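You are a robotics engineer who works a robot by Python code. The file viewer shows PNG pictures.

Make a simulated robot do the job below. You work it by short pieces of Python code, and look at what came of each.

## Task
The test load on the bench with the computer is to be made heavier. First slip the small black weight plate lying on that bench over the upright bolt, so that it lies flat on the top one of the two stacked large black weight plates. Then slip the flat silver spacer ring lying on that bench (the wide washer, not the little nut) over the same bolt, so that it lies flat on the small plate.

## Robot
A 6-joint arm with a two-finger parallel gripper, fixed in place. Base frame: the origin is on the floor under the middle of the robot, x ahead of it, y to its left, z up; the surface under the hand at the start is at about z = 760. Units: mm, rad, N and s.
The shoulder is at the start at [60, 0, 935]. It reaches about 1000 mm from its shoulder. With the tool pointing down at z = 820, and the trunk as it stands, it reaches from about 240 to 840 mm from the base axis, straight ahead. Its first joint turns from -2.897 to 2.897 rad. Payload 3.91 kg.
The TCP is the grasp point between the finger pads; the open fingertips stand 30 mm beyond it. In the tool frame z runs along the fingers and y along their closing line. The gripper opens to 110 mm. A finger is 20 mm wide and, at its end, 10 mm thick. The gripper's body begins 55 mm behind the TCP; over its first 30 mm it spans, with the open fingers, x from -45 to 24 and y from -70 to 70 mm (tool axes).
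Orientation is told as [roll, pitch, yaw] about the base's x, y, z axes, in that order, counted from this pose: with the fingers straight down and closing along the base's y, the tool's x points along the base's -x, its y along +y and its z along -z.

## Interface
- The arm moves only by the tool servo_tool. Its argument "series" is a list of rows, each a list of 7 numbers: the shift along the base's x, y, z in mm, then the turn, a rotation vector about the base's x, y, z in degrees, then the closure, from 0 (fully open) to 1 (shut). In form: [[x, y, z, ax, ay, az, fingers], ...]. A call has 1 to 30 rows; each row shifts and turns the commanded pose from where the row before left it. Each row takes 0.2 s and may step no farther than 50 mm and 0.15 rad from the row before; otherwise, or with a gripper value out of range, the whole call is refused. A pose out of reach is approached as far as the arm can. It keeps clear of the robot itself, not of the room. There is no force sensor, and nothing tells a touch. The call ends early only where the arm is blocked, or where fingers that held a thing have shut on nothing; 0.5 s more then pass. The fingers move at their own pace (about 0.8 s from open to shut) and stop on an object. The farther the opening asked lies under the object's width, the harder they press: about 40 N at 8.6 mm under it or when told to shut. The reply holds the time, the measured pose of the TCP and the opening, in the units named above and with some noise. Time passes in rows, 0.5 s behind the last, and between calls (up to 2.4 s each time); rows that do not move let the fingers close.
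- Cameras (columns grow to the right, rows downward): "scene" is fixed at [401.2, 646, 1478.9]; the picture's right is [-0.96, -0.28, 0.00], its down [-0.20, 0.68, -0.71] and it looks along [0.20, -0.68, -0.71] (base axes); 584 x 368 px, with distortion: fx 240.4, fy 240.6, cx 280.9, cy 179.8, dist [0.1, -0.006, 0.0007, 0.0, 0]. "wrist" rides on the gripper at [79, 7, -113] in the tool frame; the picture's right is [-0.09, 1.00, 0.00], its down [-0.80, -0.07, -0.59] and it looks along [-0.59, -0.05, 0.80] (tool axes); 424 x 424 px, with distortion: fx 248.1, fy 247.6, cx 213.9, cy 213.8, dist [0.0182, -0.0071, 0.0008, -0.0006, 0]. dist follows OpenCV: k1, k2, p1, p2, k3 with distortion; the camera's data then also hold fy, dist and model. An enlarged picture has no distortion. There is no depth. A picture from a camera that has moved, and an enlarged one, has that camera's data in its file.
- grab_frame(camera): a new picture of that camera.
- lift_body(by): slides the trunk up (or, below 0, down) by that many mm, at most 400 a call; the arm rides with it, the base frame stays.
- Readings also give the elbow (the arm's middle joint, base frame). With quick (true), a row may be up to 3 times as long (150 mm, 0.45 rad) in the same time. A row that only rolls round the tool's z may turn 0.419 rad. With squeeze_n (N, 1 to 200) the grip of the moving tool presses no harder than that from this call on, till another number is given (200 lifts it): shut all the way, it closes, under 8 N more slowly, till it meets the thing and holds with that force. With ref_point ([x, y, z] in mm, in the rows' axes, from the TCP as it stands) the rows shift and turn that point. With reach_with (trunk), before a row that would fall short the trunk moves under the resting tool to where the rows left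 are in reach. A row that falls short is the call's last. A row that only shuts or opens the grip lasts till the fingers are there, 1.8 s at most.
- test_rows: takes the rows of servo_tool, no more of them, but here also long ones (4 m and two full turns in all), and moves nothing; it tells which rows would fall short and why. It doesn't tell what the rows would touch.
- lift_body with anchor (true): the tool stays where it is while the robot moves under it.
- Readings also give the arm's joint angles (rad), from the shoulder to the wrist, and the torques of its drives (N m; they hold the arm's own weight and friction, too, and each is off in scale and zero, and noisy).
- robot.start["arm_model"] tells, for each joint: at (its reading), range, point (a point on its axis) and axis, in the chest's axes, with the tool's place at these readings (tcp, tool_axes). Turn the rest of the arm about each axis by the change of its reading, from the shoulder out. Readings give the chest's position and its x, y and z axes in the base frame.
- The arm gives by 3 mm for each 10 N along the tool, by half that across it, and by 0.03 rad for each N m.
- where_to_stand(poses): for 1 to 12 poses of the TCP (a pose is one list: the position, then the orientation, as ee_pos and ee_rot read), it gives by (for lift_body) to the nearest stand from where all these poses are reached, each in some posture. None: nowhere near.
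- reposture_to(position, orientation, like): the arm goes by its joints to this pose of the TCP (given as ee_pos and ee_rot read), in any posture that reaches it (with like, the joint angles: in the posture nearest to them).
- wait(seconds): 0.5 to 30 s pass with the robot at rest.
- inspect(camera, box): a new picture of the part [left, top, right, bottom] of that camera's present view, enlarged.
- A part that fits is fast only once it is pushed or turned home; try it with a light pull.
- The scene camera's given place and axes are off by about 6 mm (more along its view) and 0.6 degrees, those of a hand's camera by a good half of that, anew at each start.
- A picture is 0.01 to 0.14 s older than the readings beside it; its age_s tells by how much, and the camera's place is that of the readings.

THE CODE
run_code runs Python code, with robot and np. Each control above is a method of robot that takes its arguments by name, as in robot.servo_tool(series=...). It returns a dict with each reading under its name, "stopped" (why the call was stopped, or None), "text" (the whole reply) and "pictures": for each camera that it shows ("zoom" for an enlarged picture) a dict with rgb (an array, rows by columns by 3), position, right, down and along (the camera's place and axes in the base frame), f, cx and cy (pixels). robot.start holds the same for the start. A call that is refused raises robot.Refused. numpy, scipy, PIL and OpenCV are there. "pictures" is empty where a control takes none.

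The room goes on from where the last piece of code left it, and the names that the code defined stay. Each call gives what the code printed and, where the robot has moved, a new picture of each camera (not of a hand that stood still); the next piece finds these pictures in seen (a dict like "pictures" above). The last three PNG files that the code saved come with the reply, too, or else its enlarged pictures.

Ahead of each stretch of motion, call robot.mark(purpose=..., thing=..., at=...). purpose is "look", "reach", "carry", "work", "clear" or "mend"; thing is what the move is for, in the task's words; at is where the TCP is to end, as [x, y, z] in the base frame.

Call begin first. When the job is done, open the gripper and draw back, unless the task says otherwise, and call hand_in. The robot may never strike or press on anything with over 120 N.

Request:
begin()

```text
The code runs in /workdir/runs/start0.
time_s: 0.0
ee_pos: [170.1, -407.2, 1056.9]
ee_rot: [0.001, 0.001, 0.001]
grip_width: 110.4
joint angles: [1.154, 0.271, 0.0, 1.442, 0.0, 1.429, -1.154]
joint torques: [-0.32, -11.3, -0.42, -9.63, -1.2, -0.11, 0.14]
elbow: [87.9, -59.2, 1361.2]
trunk travel left (down, up): [-350.0, 190.0]
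chest position: [-0.3, -0.2, 935.8]
chest axes: [[1.0, 0.0, 0.0001], [0.0, 1.0, 0.0011], [-0.0001, -0.0011, 1.0]]
at 0 s; pictures: scene, wrist
```

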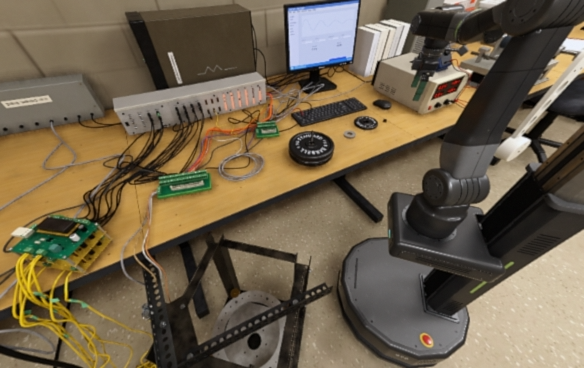

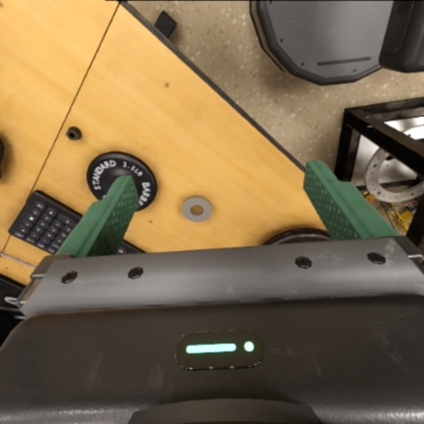

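```python
print(robot.start.keys())
for k,v in robot.start.items():
    if k!='pictures': print(k, v)
for c,p in robot.start['pictures'].items():
    print(c, {k:v for k,v in p.items() if k!='rgb'})
r=robot.inspect(camera='scene', box=[280,100,400,176])
print(r['text'])
z=r['pictures']['zoom']; print({k:(v if k!='rgb' else v.shape) for k,v in z.items()})
r2=robot.inspect(camera='wrist', box=[60,110,240,290])
z2=r2['pictures']['zoom']; print({k:(v if k!='rgb' else v.shape) for k,v in z2.items()})
```

```text
dict_keys(['stopped', 'text', 'time_s', 'ee_pos', 'ee_rot', 'grip_width', 'joint angles', 'joint torques', 'elbow', 'trunk travel left (down, up)', 'chest position', 'chest axes', 'pictures', 'arm_model'])
stopped None
text time_s: 0.0
ee_pos: [170.1, -407.2, 1056.9]
ee_rot: [0.001, 0.001, 0.001]
grip_width: 110.4
joint angles: [1.154, 0.271, 0.0, 1.442, 0.0, 1.429, -1.154]
joint torques: [-0.32, -11.3, -0.42, -9.63, -1.2, -0.11, 0.14]
elbow: [87.9, -59.2, 1361.2]
trunk travel left (down, up): [-350.0, 190.0]
chest position: [-0.3, -0.2, 935.8]
chest axes: [[1.0, 0.0, 0.0001], [0.0, 1.0, 0.0011], [-0.0001, -0.0011, 1.0]]
time_s 0.0
ee_pos [170.1, -407.2, 1056.9]
ee_rot [0.001, 0.001, 0.001]
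grip_width 110.4
joint angles [1.154, 0.271, 0.0, 1.442, 0.0, 1.429, -1.154]
joint torques [-0.32, -11.3, -0.42, -9.63, -1.2, -0.11, 0.14]
elbow [87.9, -59.2, 1361.2]
trunk travel left (down, up) [-350.0, 190.0]
chest position [-0.3, -0.2, 935.8]
chest axes [[1.0, 0.0, 0.0001], [0.0, 1.0, 0.0011], [-0.0001, -0.0011, 1.0]]
arm_model {'at': [1.15279, 0.2707, 0.0, 1.44147, 0.0, 1.42942, -1.15279], 'range': [[-2.86234, 2.86234], [-1.46608, 2.05949], [0.0, 0.0], [0.03491, 2.6529], [-2.86234, 2.86234], [-2.00713, 2.00713], [-3.00197, 3.00197]], 'point': [[60.1, 0.8, -179.9], [60.1, 1.0, 0.1], [74.1, -30.4, 124.4], [87.3, -59.6, 427.9], [130.7, -157.4, 362.3], [169.6, -405.4, 328.0], [169.6, -405.5, 258.0]], 'axis': [[-0.0001, -0.0011, -1.0], [0.9139, 0.4059, -0.0006], [0.0, 0.0, 0.0], [0.9139, 0.4059, -0.0006], [0.4018, -0.905, -0.14], [0.9139, 0.4059, -0.0006], [-0.0002, -0.0011, -1.0]], 'slides': [False, False, False, False, False, False, False], 'tcp': [169.5, -405.6, 123.0], 'tool_axes': [[-1.0, 0.0, 0.0002], [0.0, 1.0, -0.0011], [-0.0002, -0.0011, -1.0]]}
scene {'position': array([ 401.2,  646. , 1478.9]), 'right': array([-0.9589, -0.2837,  0.    ]), 'down': array([-0.2007,  0.6784, -0.7068]), 'along': array([ 0.2005, -0.6777, -0.7074]), 'f': 240.4, 'cx': 280.9, 'cy': 179.8, 'fy': 240.6, 'dist': array([ 0.1   , -0.006 ,  0.0007,  0.    ,  0.    ]), 'model': 'radial', 'age_s': 0.08}
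wrist {'position': array([  90.8, -399.7, 1170.7]), 'right': array([0.0874, 0.9962, 0.0028]), 'down': array([ 0.8009, -0.0719,  0.5945]), 'along': array([ 0.5924, -0.0496, -0.8041]), 'f': 248.1, 'cx': 213.9, 'cy': 213.8, 'fy': 247.6, 'dist': array([ 0.0182, -0.0071,  0.0008, -0.0006,  0.    ]), 'model': 'radial', 'age_s': 0.097}
4.95 times; it has an f, cx and cy of its own
{'position': array([ 401.2,  646. , 1478.9]), 'right': array([-0.9589, -0.2837,  0.    ]), 'down': array([-0.2007,  0.6784, -0.7068]), 'along': array([ 0.2005, -0.6777, -0.7074]), 'f': 1189.9, 'cx': 6.1, 'cy': 390.8, 'age_s': 0.08, 'rgb': (372, 584, 3)}
{'position': array([  90.8, -399.7, 1170.7]), 'right': array([0.0874, 0.9962, 0.0028]), 'down': array([ 0.8009, -0.0719,  0.5945]), 'along': array([ 0.5924, -0.0496, -0.8041]), 'f': 584.4, 'cx': 361.1, 'cy': 244.5, 'age_s': 0.097, 'rgb': (424, 424, 3)}
at 0 s; pictures: 002_zoom.png, 003_zoom.png
```

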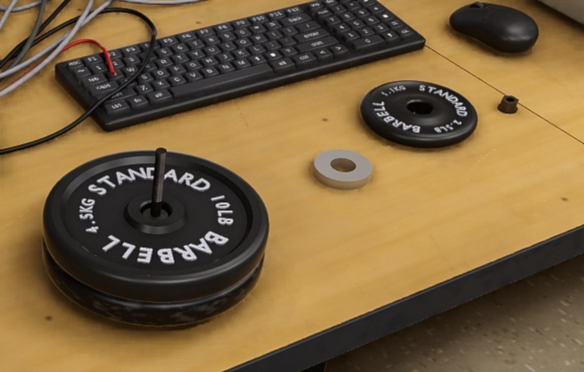

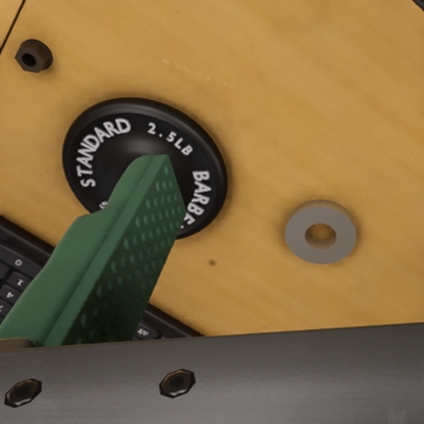

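```python
import cv2
from PIL import Image, ImageDraw
from scipy.spatial.transform import Rotation as Rot
def ray(p,u,v):
    if 'dist' in p and p['dist'] is not None:
        K=np.array([[p['f'],0,p['cx']],[0,p.get('fy',p['f']),p['cy']],[0,0,1]])
        x,y=cv2.undistortPoints(np.array([[[u,v]]],float),K,np.array(p['dist'],float))[0,0]
    else:
        x=(u-p['cx'])/p['f']; y=(v-p['cy'])/p.get('fy',p['f'])
    d=p['right']*x+p['down']*y+p['along']
    return np.array(p['position'],float), d/np.linalg.norm(d)
def onz(p,u,v,z):
    o,d=ray(p,u,v); return o+d*(z-o[2])/d[2]
def proj(p,P):
    P=np.atleast_2d(P)-p['position']
    X=np.stack([P@p['right'],P@p['down'],P@p['along']],1)
    K=np.array([[p['f'],0,p['cx']],[0,p.get('fy',p['f']),p['cy']],[0,0,1]])
    D=np.array(p['dist'],float) if 'dist' in p else np.zeros(5)
    return cv2.projectPoints(X,np.zeros(3),np.zeros(3),K,D)[0][:,0]
def tri(obs):
    A=np.zeros((3,3));b=np.zeros(3);R=[]
    for p,u,v in obs:
        o,d=ray(p,u,v);M=np.eye(3)-np.outer(d,d);A+=M;b+=M@o;R.append((o,M))
    X=np.linalg.solve(A,b)
    return X,[np.linalg.norm(M@(X-o)) for o,M in R]
def zoom(cam,box):
    return robot.inspect(camera=cam,box=box)['pictures']['zoom']
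def save(p,name,s=2):
    im=Image.fromarray(p['rgb'].astype(np.uint8)); im=im.resize((im.width*s,im.height*s),Image.BICUBIC); im.save(name)
S0=robot.start['pictures']['scene']; W0=robot.start['pictures']['wrist']
sA=zoom('scene',[270,118,360,175]); sB=zoom('scene',[325,100,415,157]); wA=zoom('wrist',[162,173,232,243])
save(sA,'a.png');save(sB,'b.png');save(wA,'c.png')
for p in (sA,sB,wA): print(p['f'],p['cx'],p['cy'],p['rgb'].shape)
print(tri([(z,343,164),(z2,320,235)]))
print(tri([(z,510,99),(z2,30,59)]))
print(tri([(z,325,120),(z2,212,262)]))
```

```text
1574.4 71.2 402.7 (372, 584, 3)
1583.3 -280.4 518.0 (372, 584, 3)
1499.9 314.0 246.9 (424, 424, 3)
(array([ 364.68770181, -454.96161809,  772.91145101]), [np.float64(5.568630965886835), np.float64(5.568630965886492)])
(array([ 199.56706695, -630.183947  ,  776.18378501]), [np.float64(6.16756762167603), np.float64(6.1675676216760005)])
(array([ 391.28347877, -554.02381259,  762.57569143]), [np.float64(6.662654427151726), np.float64(6.662654427151688)])
at 0 s; pictures: a.png, b.png, c.png
```

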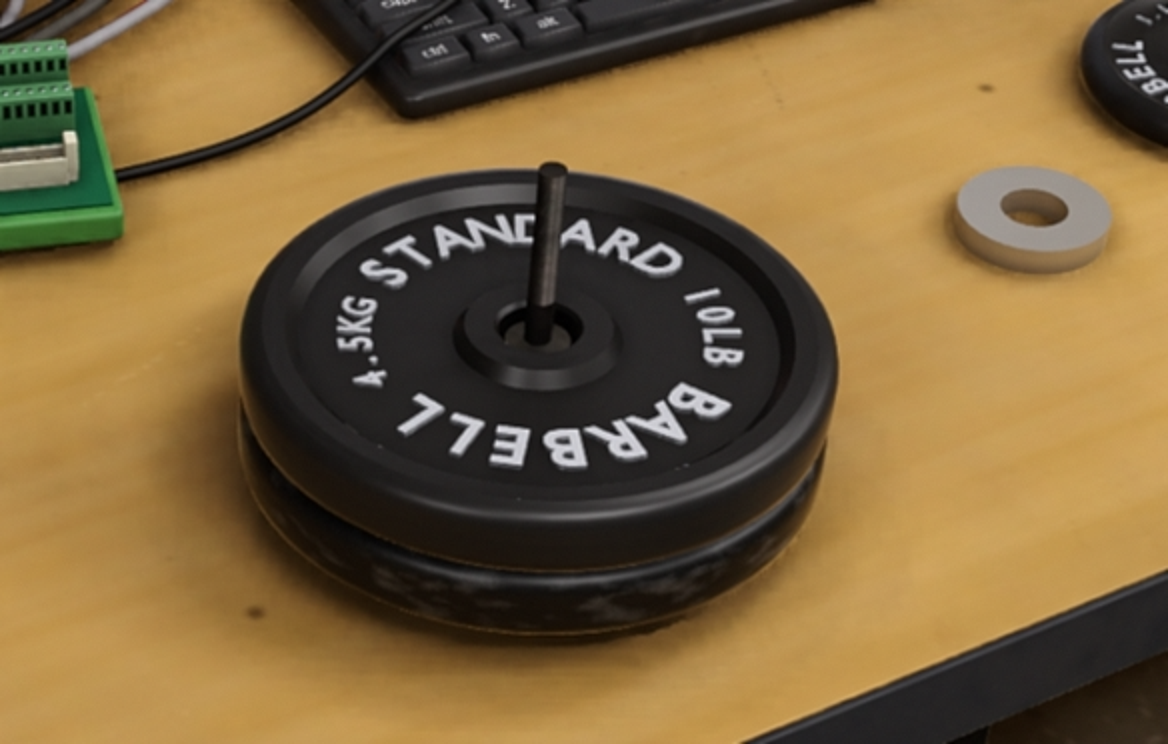

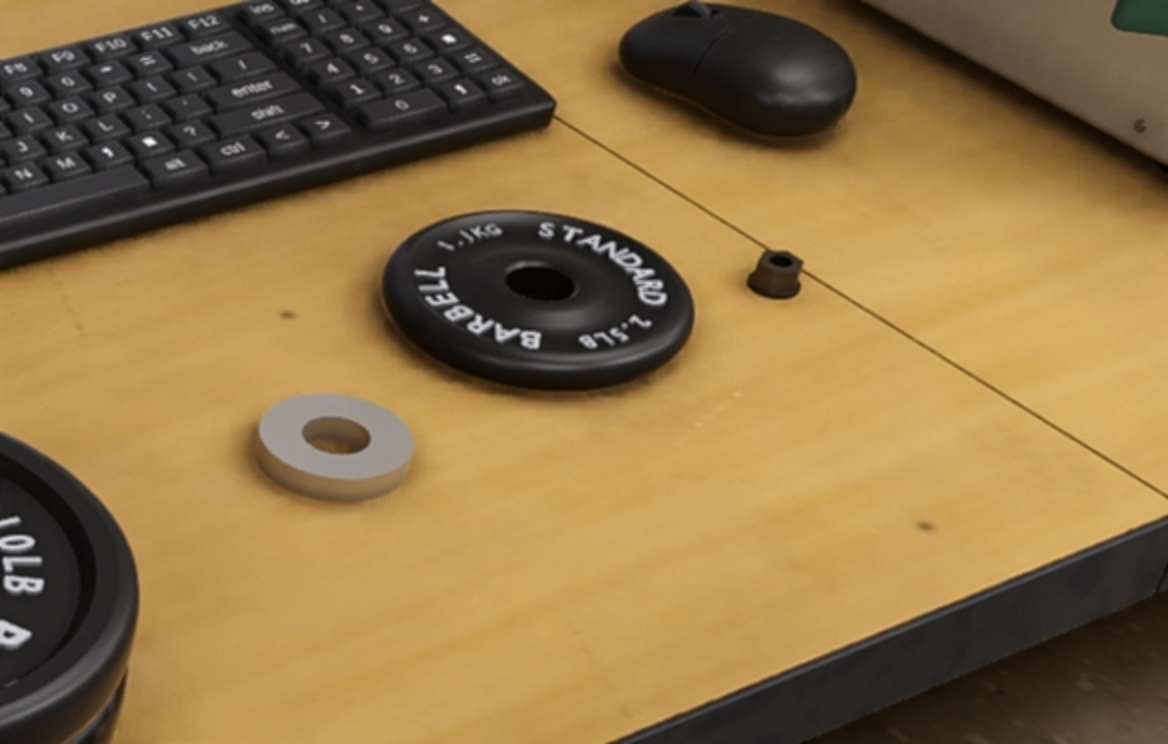

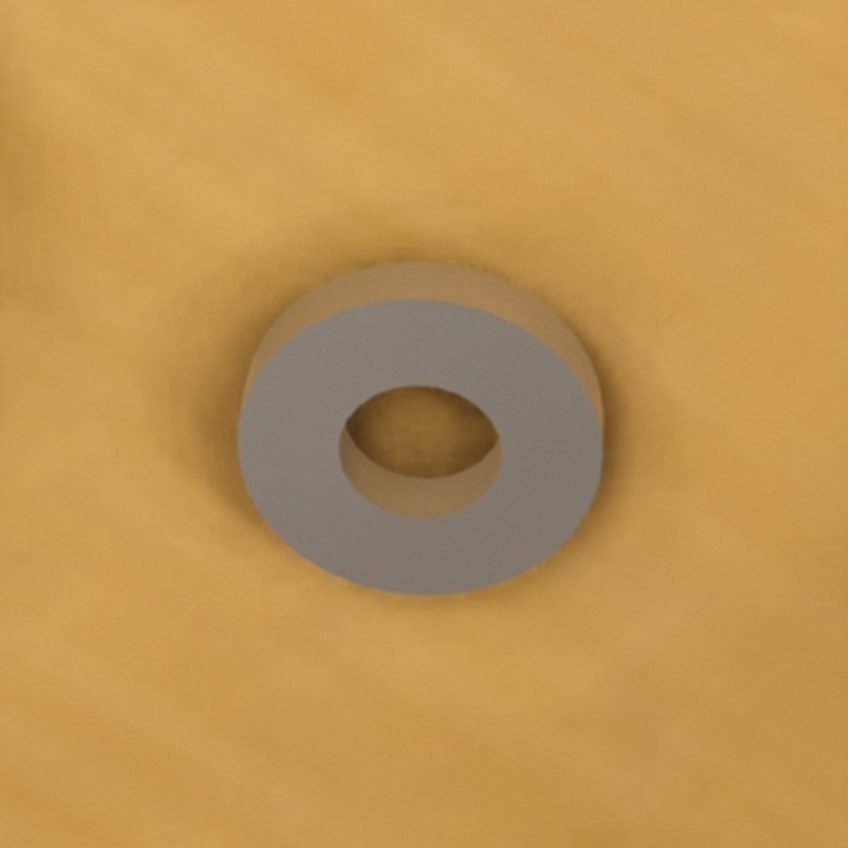

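```python
wB=zoom('wrist',[78,138,168,228]); sC=zoom('scene',[345,109,389,137]); sD=zoom('scene',[286,126,342,166])
save(wB,'a.png');save(sC,'b.png');save(sD,'c.png')
for p in (wB,sC,sD): print(p['f'],p['cx'],p['cy'],p['rgb'].shape)
def circ(P):
    P=np.array(P)[:,:2];A=np.c_[2*P,np.ones(len(P))];b=(P**2).sum(1);s=np.linalg.lstsq(A,b,rcond=None)[0]
    r=np.sqrt(s[2]+s[0]**2+s[1]**2);return s[:2].round(1),round(2*r,1),np.round(np.linalg.norm(P-s[:2],axis=1)-r,1)
def cfit(p,pts,z,s=2):
    return circ([onz(p,(u+.5)/s-.5,(v+.5)/s-.5,z) for u,v in pts])
print('washer',cfit(wA,[(237,440),(603,450),(415,299),(425,594)],771))
print('washer hole',cfit(wA,[(339,448),(502,455),(418,385),(423,518)],771))
print('washer sc',cfit(sB,[(258,430),(414,443),(333,393),(340,480)],771))
print('plate sc',cfit(sB,[(383,290),(694,310),(530,210),(545,390)],770))
print('plate w',cfit(z2,[(63,155),(228,180),(135,97),(185,237),(80,203)],770,1))
```

```text
1167.8 637.6 356.9 (424, 424, 3)
3219.5 -839.2 933.6 (372, 584, 3)
2250.5 -16.0 500.8 (372, 584, 3)
washer (array([ 373.6, -457.6]), np.float64(59.7), array([ 0.1,  0.1, -0.1, -0.1]))
washer hole (array([ 373.7, -457.6]), np.float64(26.8), array([-0., -0.,  0.,  0.]))
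washer sc (array([ 360.8, -448.9]), np.float64(59.8), array([-0., -0.,  0.,  0.]))
plate sc (array([ 290.2, -575.8]), np.float64(132.7), array([-3.6, -3.6,  3.3,  3.5]))
plate w (array([ 303.3, -586. ]), np.float64(127.1), array([-1.3, -0. ,  0.5, -0.3,  1.1]))
at 0 s; pictures: a.png, b.png, c.png
```

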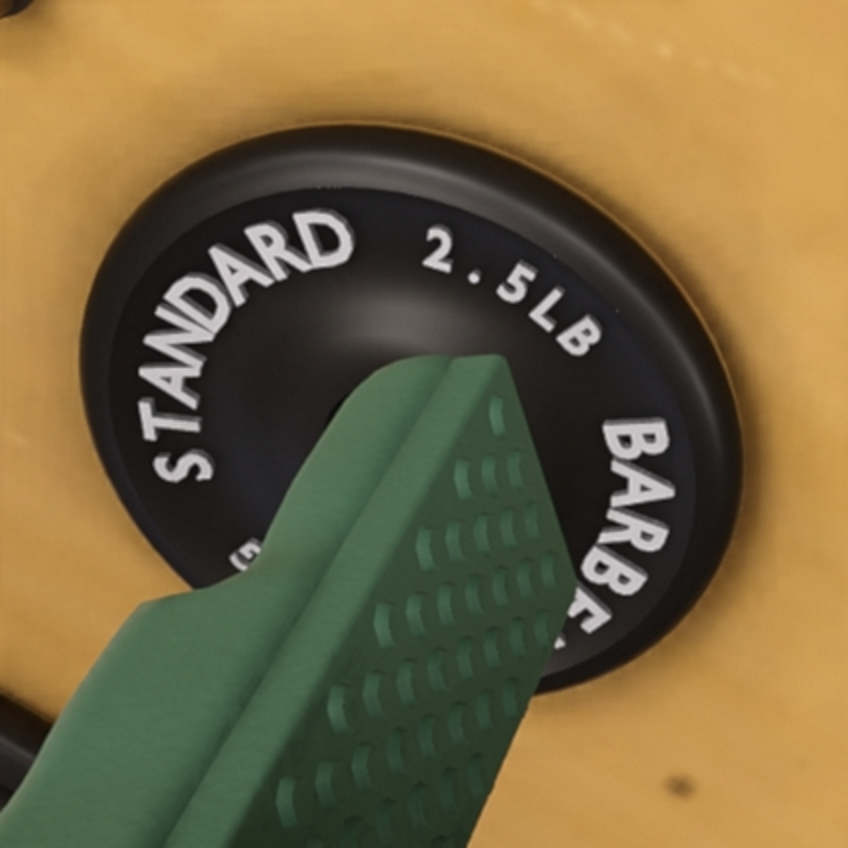

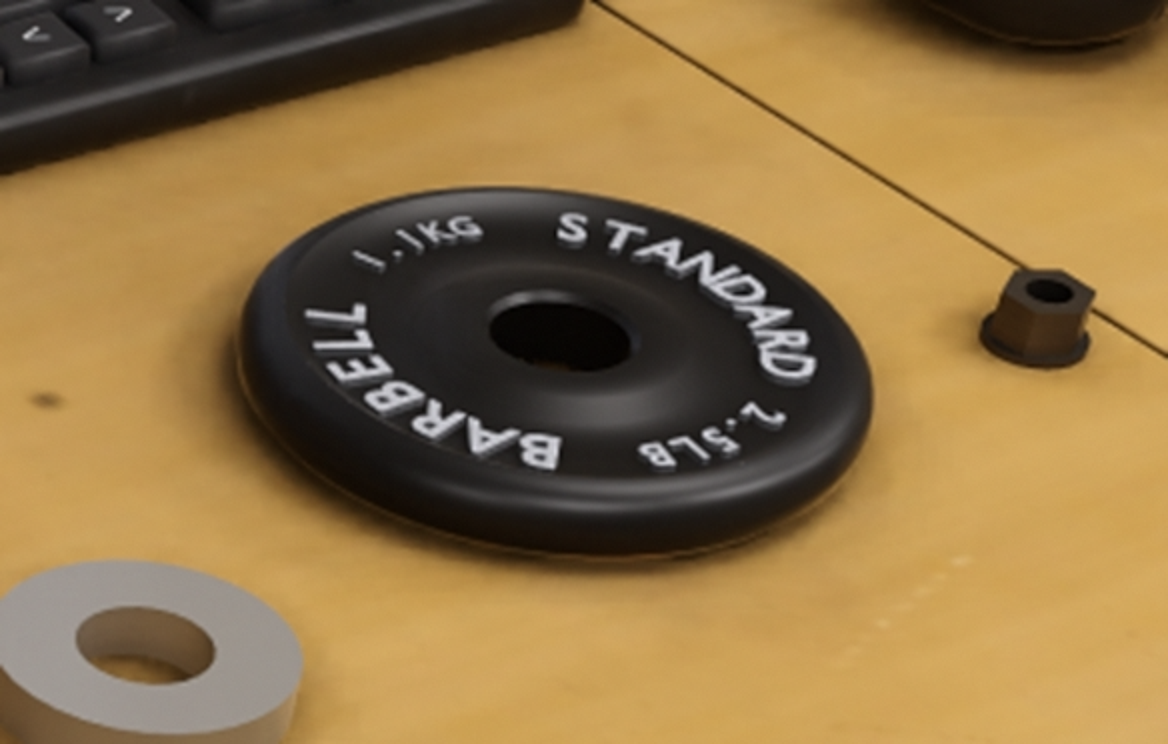

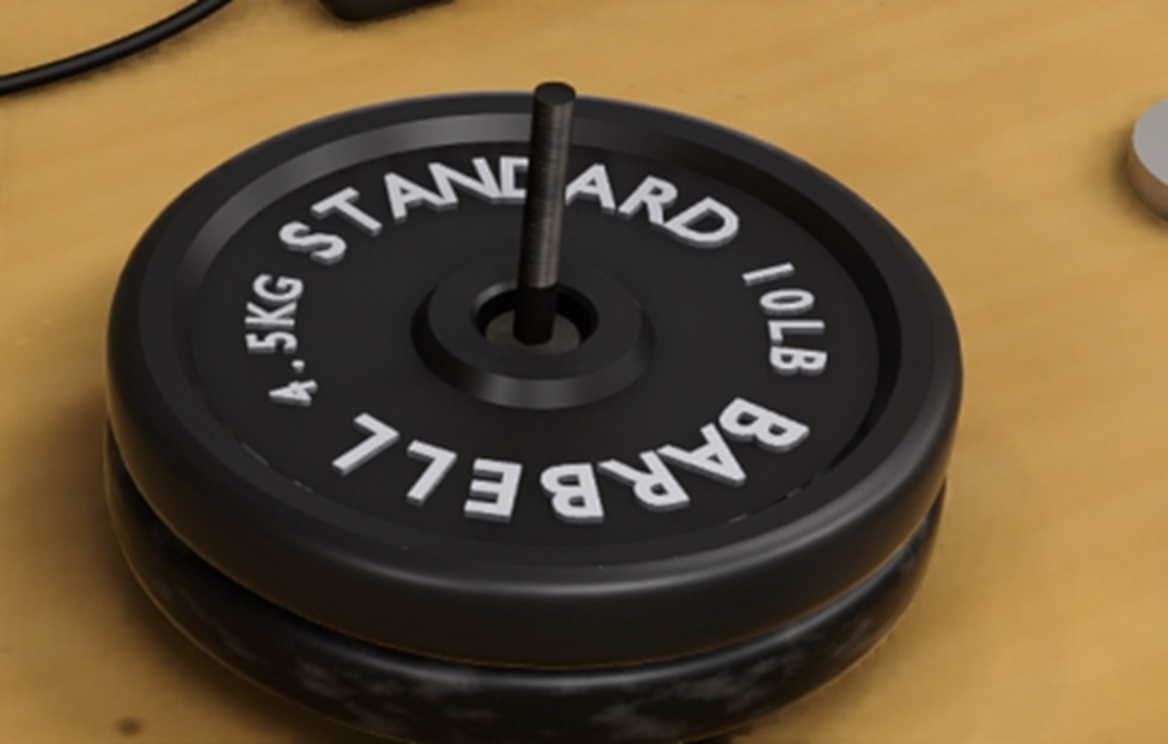

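```python
wC=zoom('wrist',[10,155,160,305]); wD=zoom('wrist',[274,140,424,290]); sE=zoom('scene',[370,10,510,110])
save(wC,'a.png');save(wD,'b.png');save(sE,'c.png')
for p in (wC,wD,sE): print(p['f'],p['cx'],p['cy'],p['rgb'].shape)
```

```text
702.1 573.3 166.5 (424, 424, 3)
701.7 -167.8 208.7 (424, 424, 3)
928.7 -281.0 622.1 (372, 584, 3)
at 0 s; pictures: a.png, b.png, c.png
```

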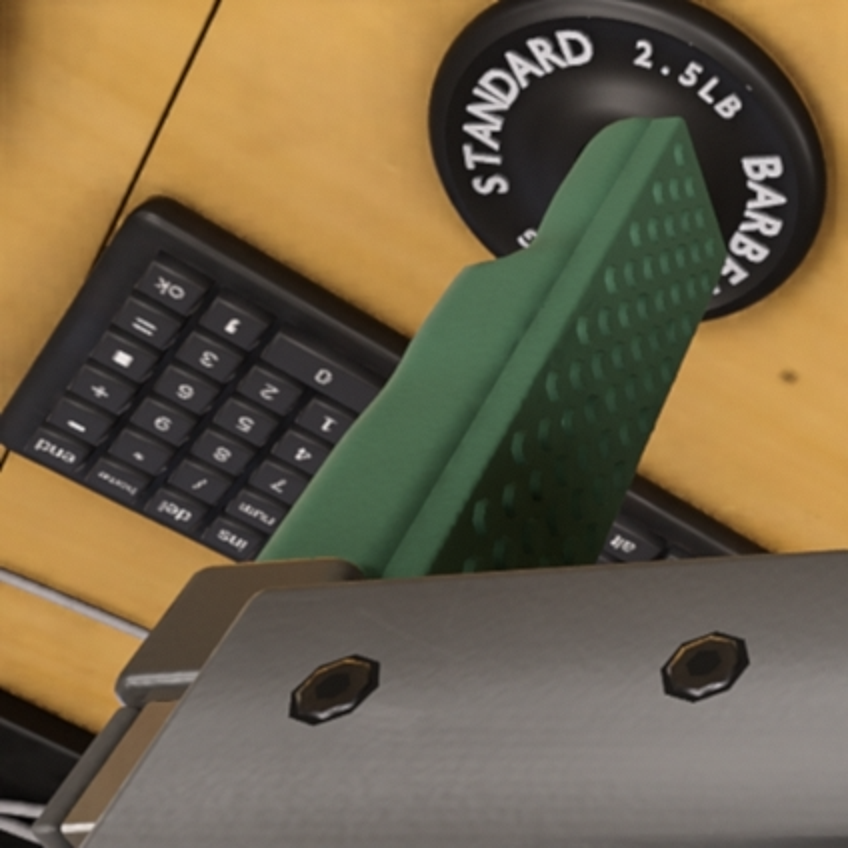

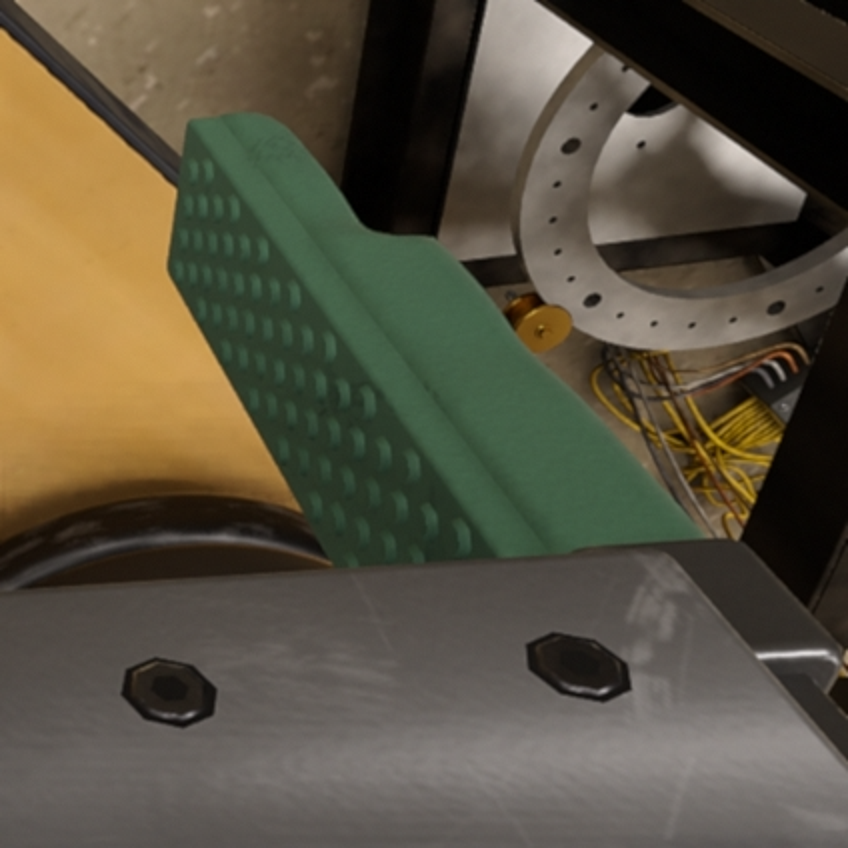

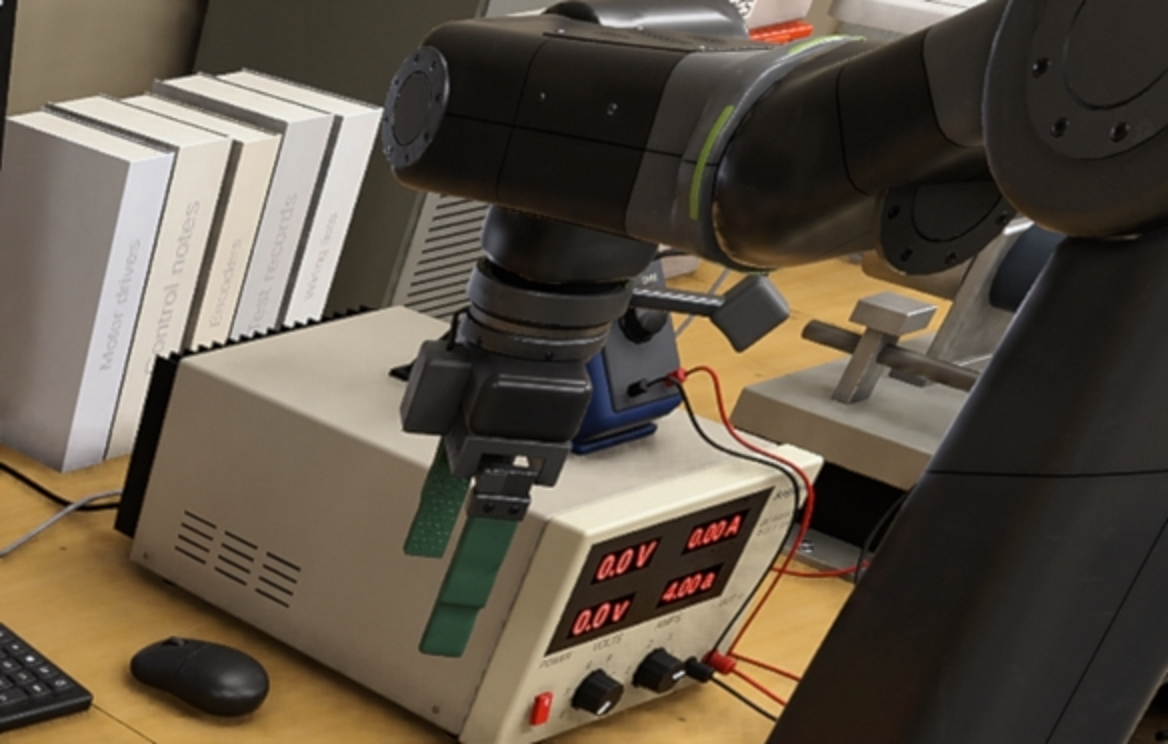

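```python
R0=np.diag([-1.,1,-1])
def toolR(rot): return Rot.from_euler('xyz',rot).as_matrix()@R0
Rt=toolR(robot.start['ee_rot']); Pt=np.array(robot.start['ee_pos'])
def h(u,s=2): return (u+.5)/s-.5
def ontool(p,u,v,ax,val,Rt=Rt,Pt=Pt):
    o,d=ray(p,h(u),h(v)); o=Rt.T@(o-Pt); d=Rt.T@d
    return (o+d*(val-o[ax])/d[ax]).round(1)
print('left')
for uv in [(680,118),(650,118),(615,122),(580,160),(540,230),(520,255),(468,266),(385,390),(330,455),(262,558),(428,574),(385,576)]: print(uv,ontool(wC,*uv,0,10))
print('far corner',ontool(wC,727,258,0,-10))
print('right')
for uv in [(188,122),(250,113),(290,130),(360,225),(435,237),(520,350),(610,435),(700,538),(500,556)]: print(uv,ontool(wD,*uv,0,10))
print('far corner',ontool(wD,168,268,0,-10))
# stack
for zz in (810,815,820,825):
    print(zz,'hole',cfit(sD,[(472,315),(599,320),(537,280),(534,355)],zz),'hub',cfit(sD,[(430,315),(640,322),(533,381)],zz), 'rim in',cfit(sD,[(170,310),(902,340),(545,113),(520,558)],zz))
for zz in (800,805,810): print(zz,onz(sD,h(107),h(350),zz),onz(sD,h(963),h(385),zz))
print('low',onz(sA,h(238),h(420),773),onz(sA,h(828),h(450),773))
print('bench edge w',[onz(W0,u,v,760).round(0) for u,v in [(120,3),(205,84),(300,170)]])
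print('bench edge s',[onz(sB,h(u),h(v),760).round(0) for u,v in [(615,740),(1165,515)]],[onz(sA,h(u),h(v),760).round(0) for u,v in [(745,740),(1165,570)]],onz(S0,180,236,760))
print('kbd',[onz(sB,h(u),h(v),760).round(0) for u,v in [(553,122),(0,268)]],onz(sA,h(408),h(118),760))
print('psu',[onz(S0,u,v,760).round(0) for u,v in [(373,89),(419,113),(456,100)]])
```

```text
left
(680, 118) [ 10.  -50.7  27.2]
(650, 118) [ 10.  -54.4  27.8]
(615, 122) [ 10.  -58.3  27.6]
(580, 160) [ 10.  -59.6  19.1]
(540, 230) [ 10. -59.   5.]
(520, 255) [ 10.  -59.4   0.5]
(468, 266) [ 10.  -64.1  -0.8]
(385, 390) [ 10.  -63.8 -19.9]
(330, 455) [ 10.  -64.7 -28.2]
(262, 558) [ 10.  -64.3 -39.7]
(428, 574) [ 10.  -50.4 -42.5]
(385, 576) [ 10.  -53.7 -42.4]
far corner [-10.  -51.2  29. ]
right
(188, 122) [10.  58.6 27.2]
(250, 113) [10.  65.5 28.1]
(290, 130) [10.  68.1 23.3]
(360, 225) [10.  67.3  2.8]
(435, 237) [10.  72.8 -0.4]
(520, 350) [ 10.   71.5 -18.9]
(610, 435) [ 10.   72.5 -30.4]
(700, 538) [ 10.   72.4 -42. ]
(500, 556) [ 10.   58.9 -42.5]
far corner [-10.   59.7  29.9]
810 hole (array([ 524.2, -264.7]), np.float64(31.3), array([ 0.,  0., -0., -0.])) hub (array([ 524.3, -264.5]), np.float64(51.8), array([ 0., -0.,  0.])) rim in (array([ 523.9, -262.4]), np.float64(182.2), array([-0.9, -0.9,  0.9,  0.9]))
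815 hole (array([ 523.2, -257.9]), np.float64(31.0), array([ 0.,  0., -0., -0.])) hub (array([ 523.3, -257.7]), np.float64(51.5), array([ 0., -0.,  0.])) rim in (array([ 523. , -255.6]), np.float64(180.8), array([-0.9, -0.9,  0.9,  0.9]))
820 hole (array([ 522.3, -251.1]), np.float64(30.8), array([ 0.,  0., -0., -0.])) hub (array([ 522.4, -250.9]), np.float64(51.1), array([ 0., -0.,  0.])) rim in (array([ 522.1, -248.8]), np.float64(179.5), array([-0.9, -0.9,  0.9,  0.9]))
825 hole (array([ 521.4, -244.3]), np.float64(30.6), array([ 0.,  0., -0., -0.])) hub (array([ 521.5, -244.1]), np.float64(50.7), array([ 0., -0.,  0.])) rim in (array([ 521.2, -242. ]), np.float64(178.1), array([-0.9, -0.9,  0.9,  0.9]))
800 [ 625.70951705 -234.56821437  800.        ] [ 419.15592226 -280.77382105  800.        ]
805 [ 624.05603703 -228.08295723  805.        ] [ 419.0236795  -273.94826632  805.        ]
810 [ 622.40255701 -221.59770009  810.        ] [ 418.89143674 -267.12271159  810.        ]
low [ 624.23035571 -228.91135936  773.        ] [ 417.56973666 -272.04972057  773.        ]
bench edge w [array([  54., -513.,  760.]), array([ 154., -417.,  760.]), array([ 308., -260.,  760.])]
bench edge s [array([ 248., -303.,  760.]), array([  50., -502.,  760.])] [array([ 423., -128.,  760.]), array([ 296., -255.,  760.])] [854.99303464 309.83487741 760.        ]
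kbd [array([ 289., -744.,  760.]), array([ 508., -551.,  760.])] [ 613.90379033 -458.74927349  760.        ]
psu [array([  267., -1014.,   760.]), array([  17., -765.,  760.]), array([-189., -965.,  760.])]
at 0 s; pictures: none, as the robot has not moved
```

```python
cmdP=np.array(robot.start['ee_pos'],float); cmdR=toolR([0,0,0]); cmdG=0.0
LOG=[]
def g_of(w): return float(np.clip(1-w/110,0,1))
def ease(s): return s*s*(3-2*s)
def plan(P,R=None,g=None,n=10,via=None,gspan=(0,1),rspan=(0,1)):
    """Bezier path from the commanded pose, eased"""
    R=cmdR if R is None else R; g=cmdG if g is None else g
    C=np.array([cmdP]+[np.array(v,float) for v in (via or [])]+[np.array(P,float)])
    def bez(t):
        Q=C.copy()
        while len(Q)>1: Q=Q[:-1]*(1-t)+Q[1:]*t
        return Q[0]
    T=np.linspace(0,1,400); B=np.array([bez(t) for t in T]); L=np.r_[0,np.cumsum(np.linalg.norm(np.diff(B,axis=0),axis=1))]
    rv=Rot.from_matrix(R@cmdR.T).as_rotvec(degrees=True)
    rows=[];pp=cmdP.copy();ps=0
    for i in range(1,n+1):
        s=ease(i/n); p=bez(np.interp(s*L[-1],L,T)) if L[-1]>1e-6 else C[-1]
        sr=ease(np.clip((i/n-rspan[0])/(rspan[1]-rspan[0]),0,1))
        sg=np.clip((i/n-gspan[0])/(gspan[1]-gspan[0]),0,1)
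        rows.append([float(x) for x in [*(p-pp),*(rv*(sr-ps)),cmdG+(g-cmdG)*sg]]);pp=p;ps=sr
    return rows
def run(rows,**k):
    global cmdP,cmdR,cmdG,last
    r=robot.servo_tool(series=rows,**k)
    for w in rows:
        cmdP=cmdP+np.array(w[:3]); cmdR=Rot.from_rotvec(w[3:6],degrees=True).as_matrix()@cmdR; cmdG=w[6]
    last=r; LOG.append((cmdP.copy(),cmdR.copy(),r))
    print(r['text']); print('stopped',r['stopped'],'cmd',cmdP.round(1),Rot.from_matrix(cmdR@R0).as_euler('xyz').round(3))
    return r
TH=np.radians(7); YAW=np.radians(-45)
RG=toolR([TH,0,YAW]); ty=np.array([-np.sin(YAW),np.cos(YAW),0]); tx=RG[:,0]
plate=np.array([302,-589,760.])
tipmid=plate-ty*36+[0,0,5]
G=tipmid-RG[:,2]*30
pre=G+[0,0,65]
rows=plan(pre,RG,g_of(64),n=12,via=[pre+[0,0,90]])
print(G,pre,np.round(rows,1))
print(robot.test_rows(series=rows)['text'])
robot.mark(purpose='reach',thing='small black weight plate',at=G.round(0).tolist())
r=run(rows)
```

```text
[ 273.9589167  -617.0410833   794.77638455] [ 273.9589167  -617.0410833   859.77638455] [[  2.5  -5.1  -2.6   0.1  -0.1  -0.9   0. ]
 [  7.  -14.1  -7.4   0.4  -0.1  -2.4   0.1]
 [ 10.4 -21.1 -11.5   0.5  -0.2  -3.7   0.1]
 [ 12.9 -26.1 -15.1   0.7  -0.3  -4.6   0.1]
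 [ 14.4 -29.1 -18.3   0.8  -0.3  -5.3   0.2]
 [ 14.8 -29.9 -21.1   0.8  -0.3  -5.6   0.2]
 [ 14.1 -28.4 -23.5   0.8  -0.3  -5.6   0.2]
 [ 12.1 -24.5 -25.2   0.8  -0.3  -5.3   0.3]
 [  9.  -18.2 -25.7   0.7  -0.3  -4.6   0.3]
 [  5.  -10.1 -23.6   0.5  -0.2  -3.7   0.3]
 [  1.6  -3.1 -16.9   0.4  -0.1  -2.4   0.4]
 [  0.1  -0.3  -6.3   0.1  -0.1  -0.9   0.4]]
every row is in reach
time_s: 3.5
ee_pos: [274.9, -618.2, 861.1]
ee_rot: [0.124, 0.002, -0.784]
grip_width: 63.4
joint angles: [1.173, 0.976, 0.0, 0.866, 0.115, 1.349, -0.417]
joint torques: [-0.52, -24.27, -0.31, -8.91, -1.05, -0.17, 0.15]
elbow: [187.3, -303.7, 1217.7]
joints allow a turn about the tool's z of: [3.316, -2.443]
trunk travel left (down, up): [-350.0, 190.0]
chest position: [0.4, -2.4, 935.4]
chest axes: [[1.0, 0.0, -0.0003], [0.0, 1.0, 0.0022], [0.0003, -0.0022, 1.0]]
stopped None cmd [ 274.  -617.   859.8] [ 0.122  0.    -0.785]
at 4 s; pictures: scene, wrist
```

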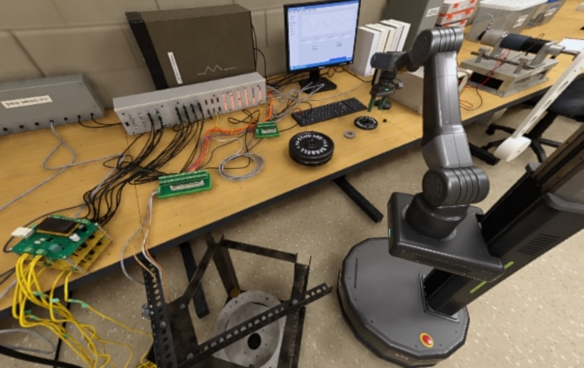

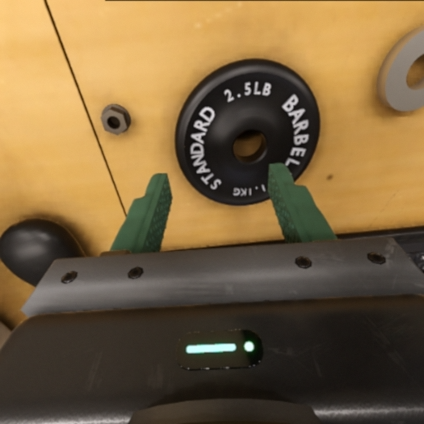

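```python
W1=seen['wrist']; S1=seen['scene']
r=robot.inspect(camera='wrist',box=[168,50,328,210]); print(r['text'], r.keys()); w1A=r['pictures']['zoom']
w1B=zoom('wrist',[135,120,315,300]); s1A=zoom('scene',[340,85,412,131])
save(w1A,'a.png');save(w1B,'b.png');save(s1A,'c.png')
for p in (W1,w1A,w1B): print(p['position'],p['right'],p['along'],p['f'],p['cx'],p['cy'])
```

```text
2.66 times; it has an f, cx and cy of its own dict_keys(['stopped', 'text', '2.66 times; it has an f, cx and cy of its own', 'pictures'])
[ 212.9 -566.   974.6] [0.76   0.638  0.1242] [ 0.4533 -0.3832 -0.8048] 248.1 213.9 213.8
[ 212.9 -566.   974.6] [0.76   0.638  0.1242] [ 0.4533 -0.3832 -0.8048] 658.9 121.6 433.9
[ 212.9 -566.   974.6] [0.76   0.638  0.1242] [ 0.4533 -0.3832 -0.8048] 584.4 185.7 221.0
at 4 s; pictures: a.png, b.png, c.png
```

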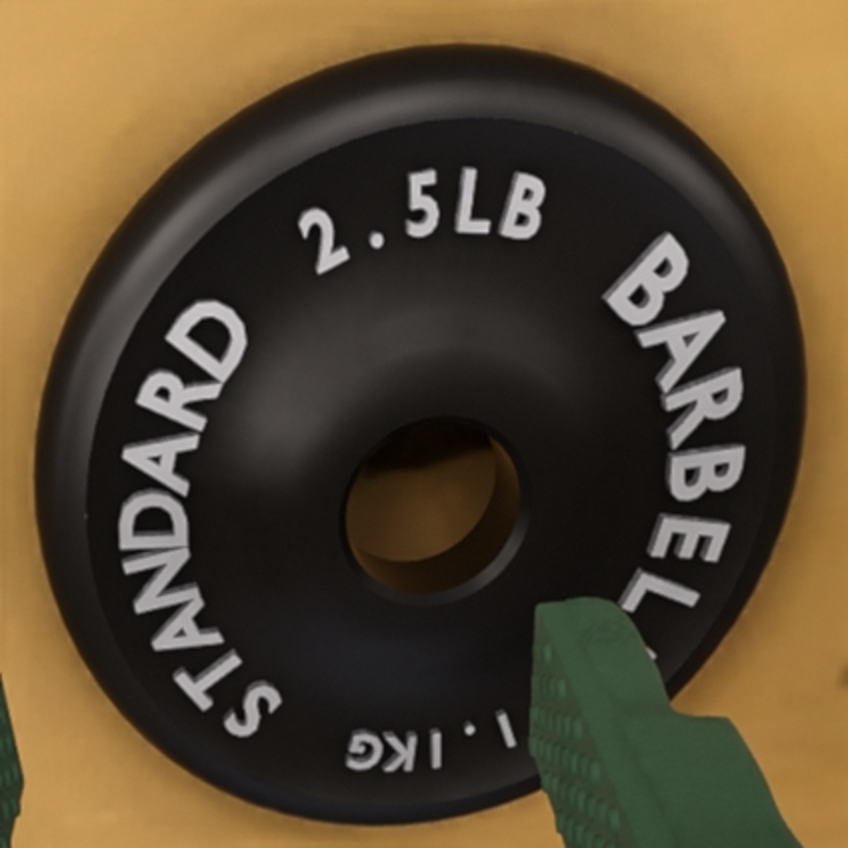

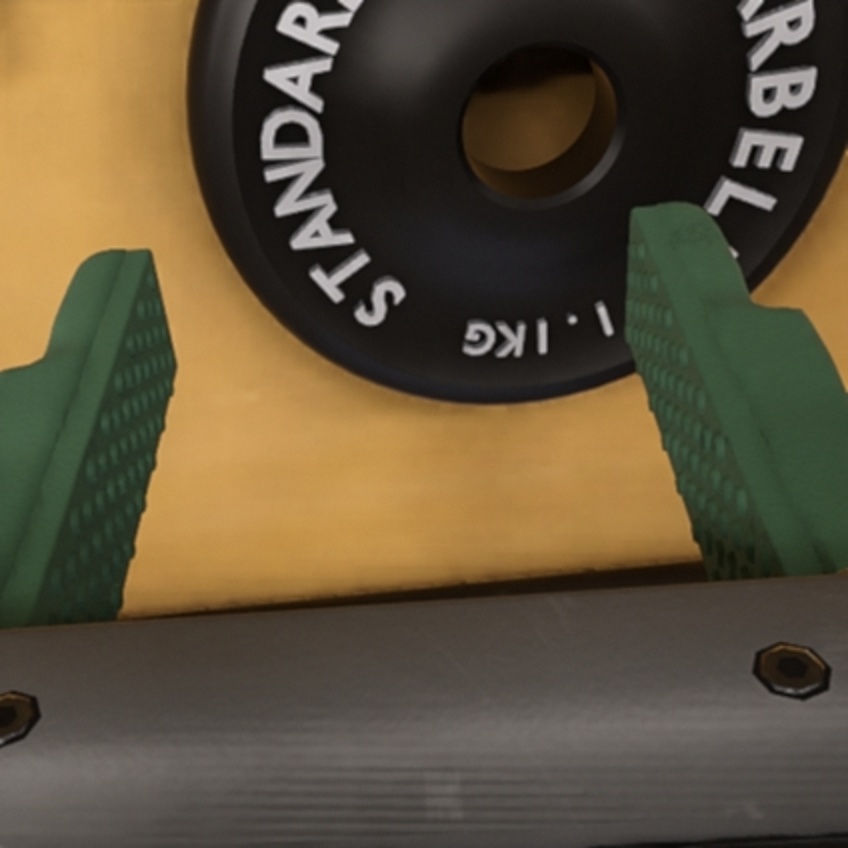

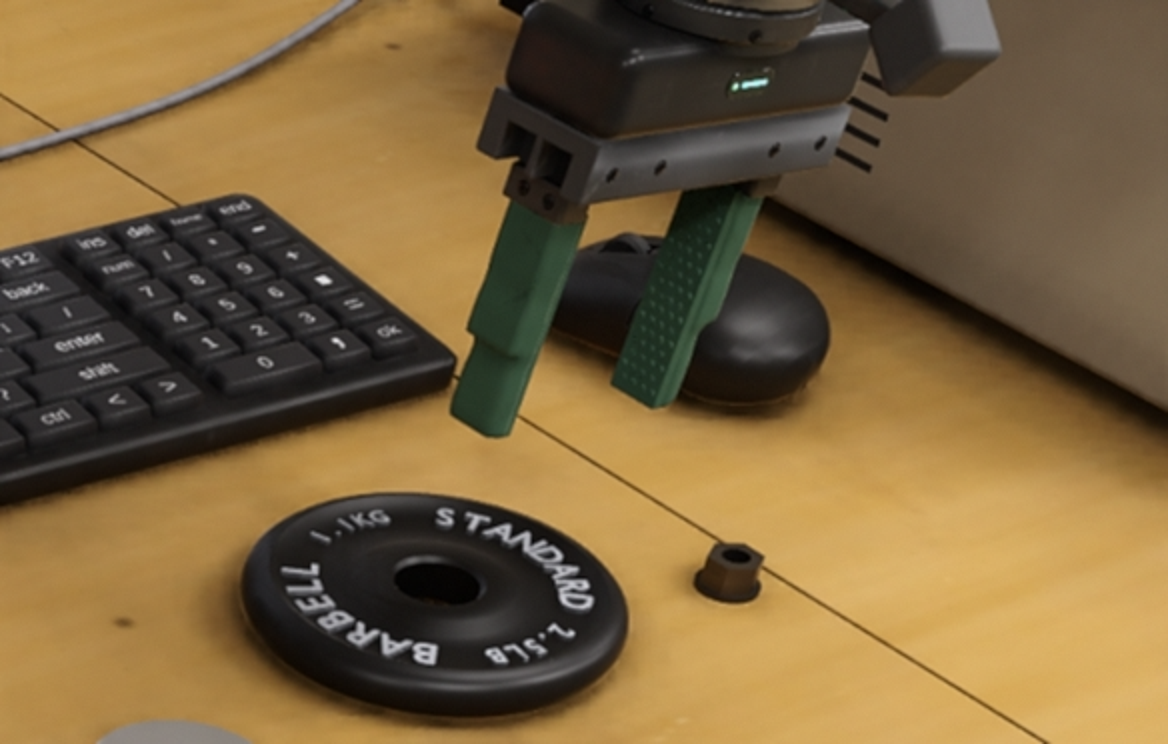

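```python
w1C=zoom('wrist',[214,111,284,181]); w1D=zoom('wrist',[80,85,150,155]); w1E=zoom('wrist',[294,142,364,212])
def gam(p,g=0.55):
    q=dict(p); q['rgb']=(255*(p['rgb']/255.)**g).astype(np.uint8); return q
save(gam(w1C),'a.png');save(w1D,'b.png');save(w1E,'c.png')
```

```text
at 4 s; pictures: a.png, b.png, c.png
```

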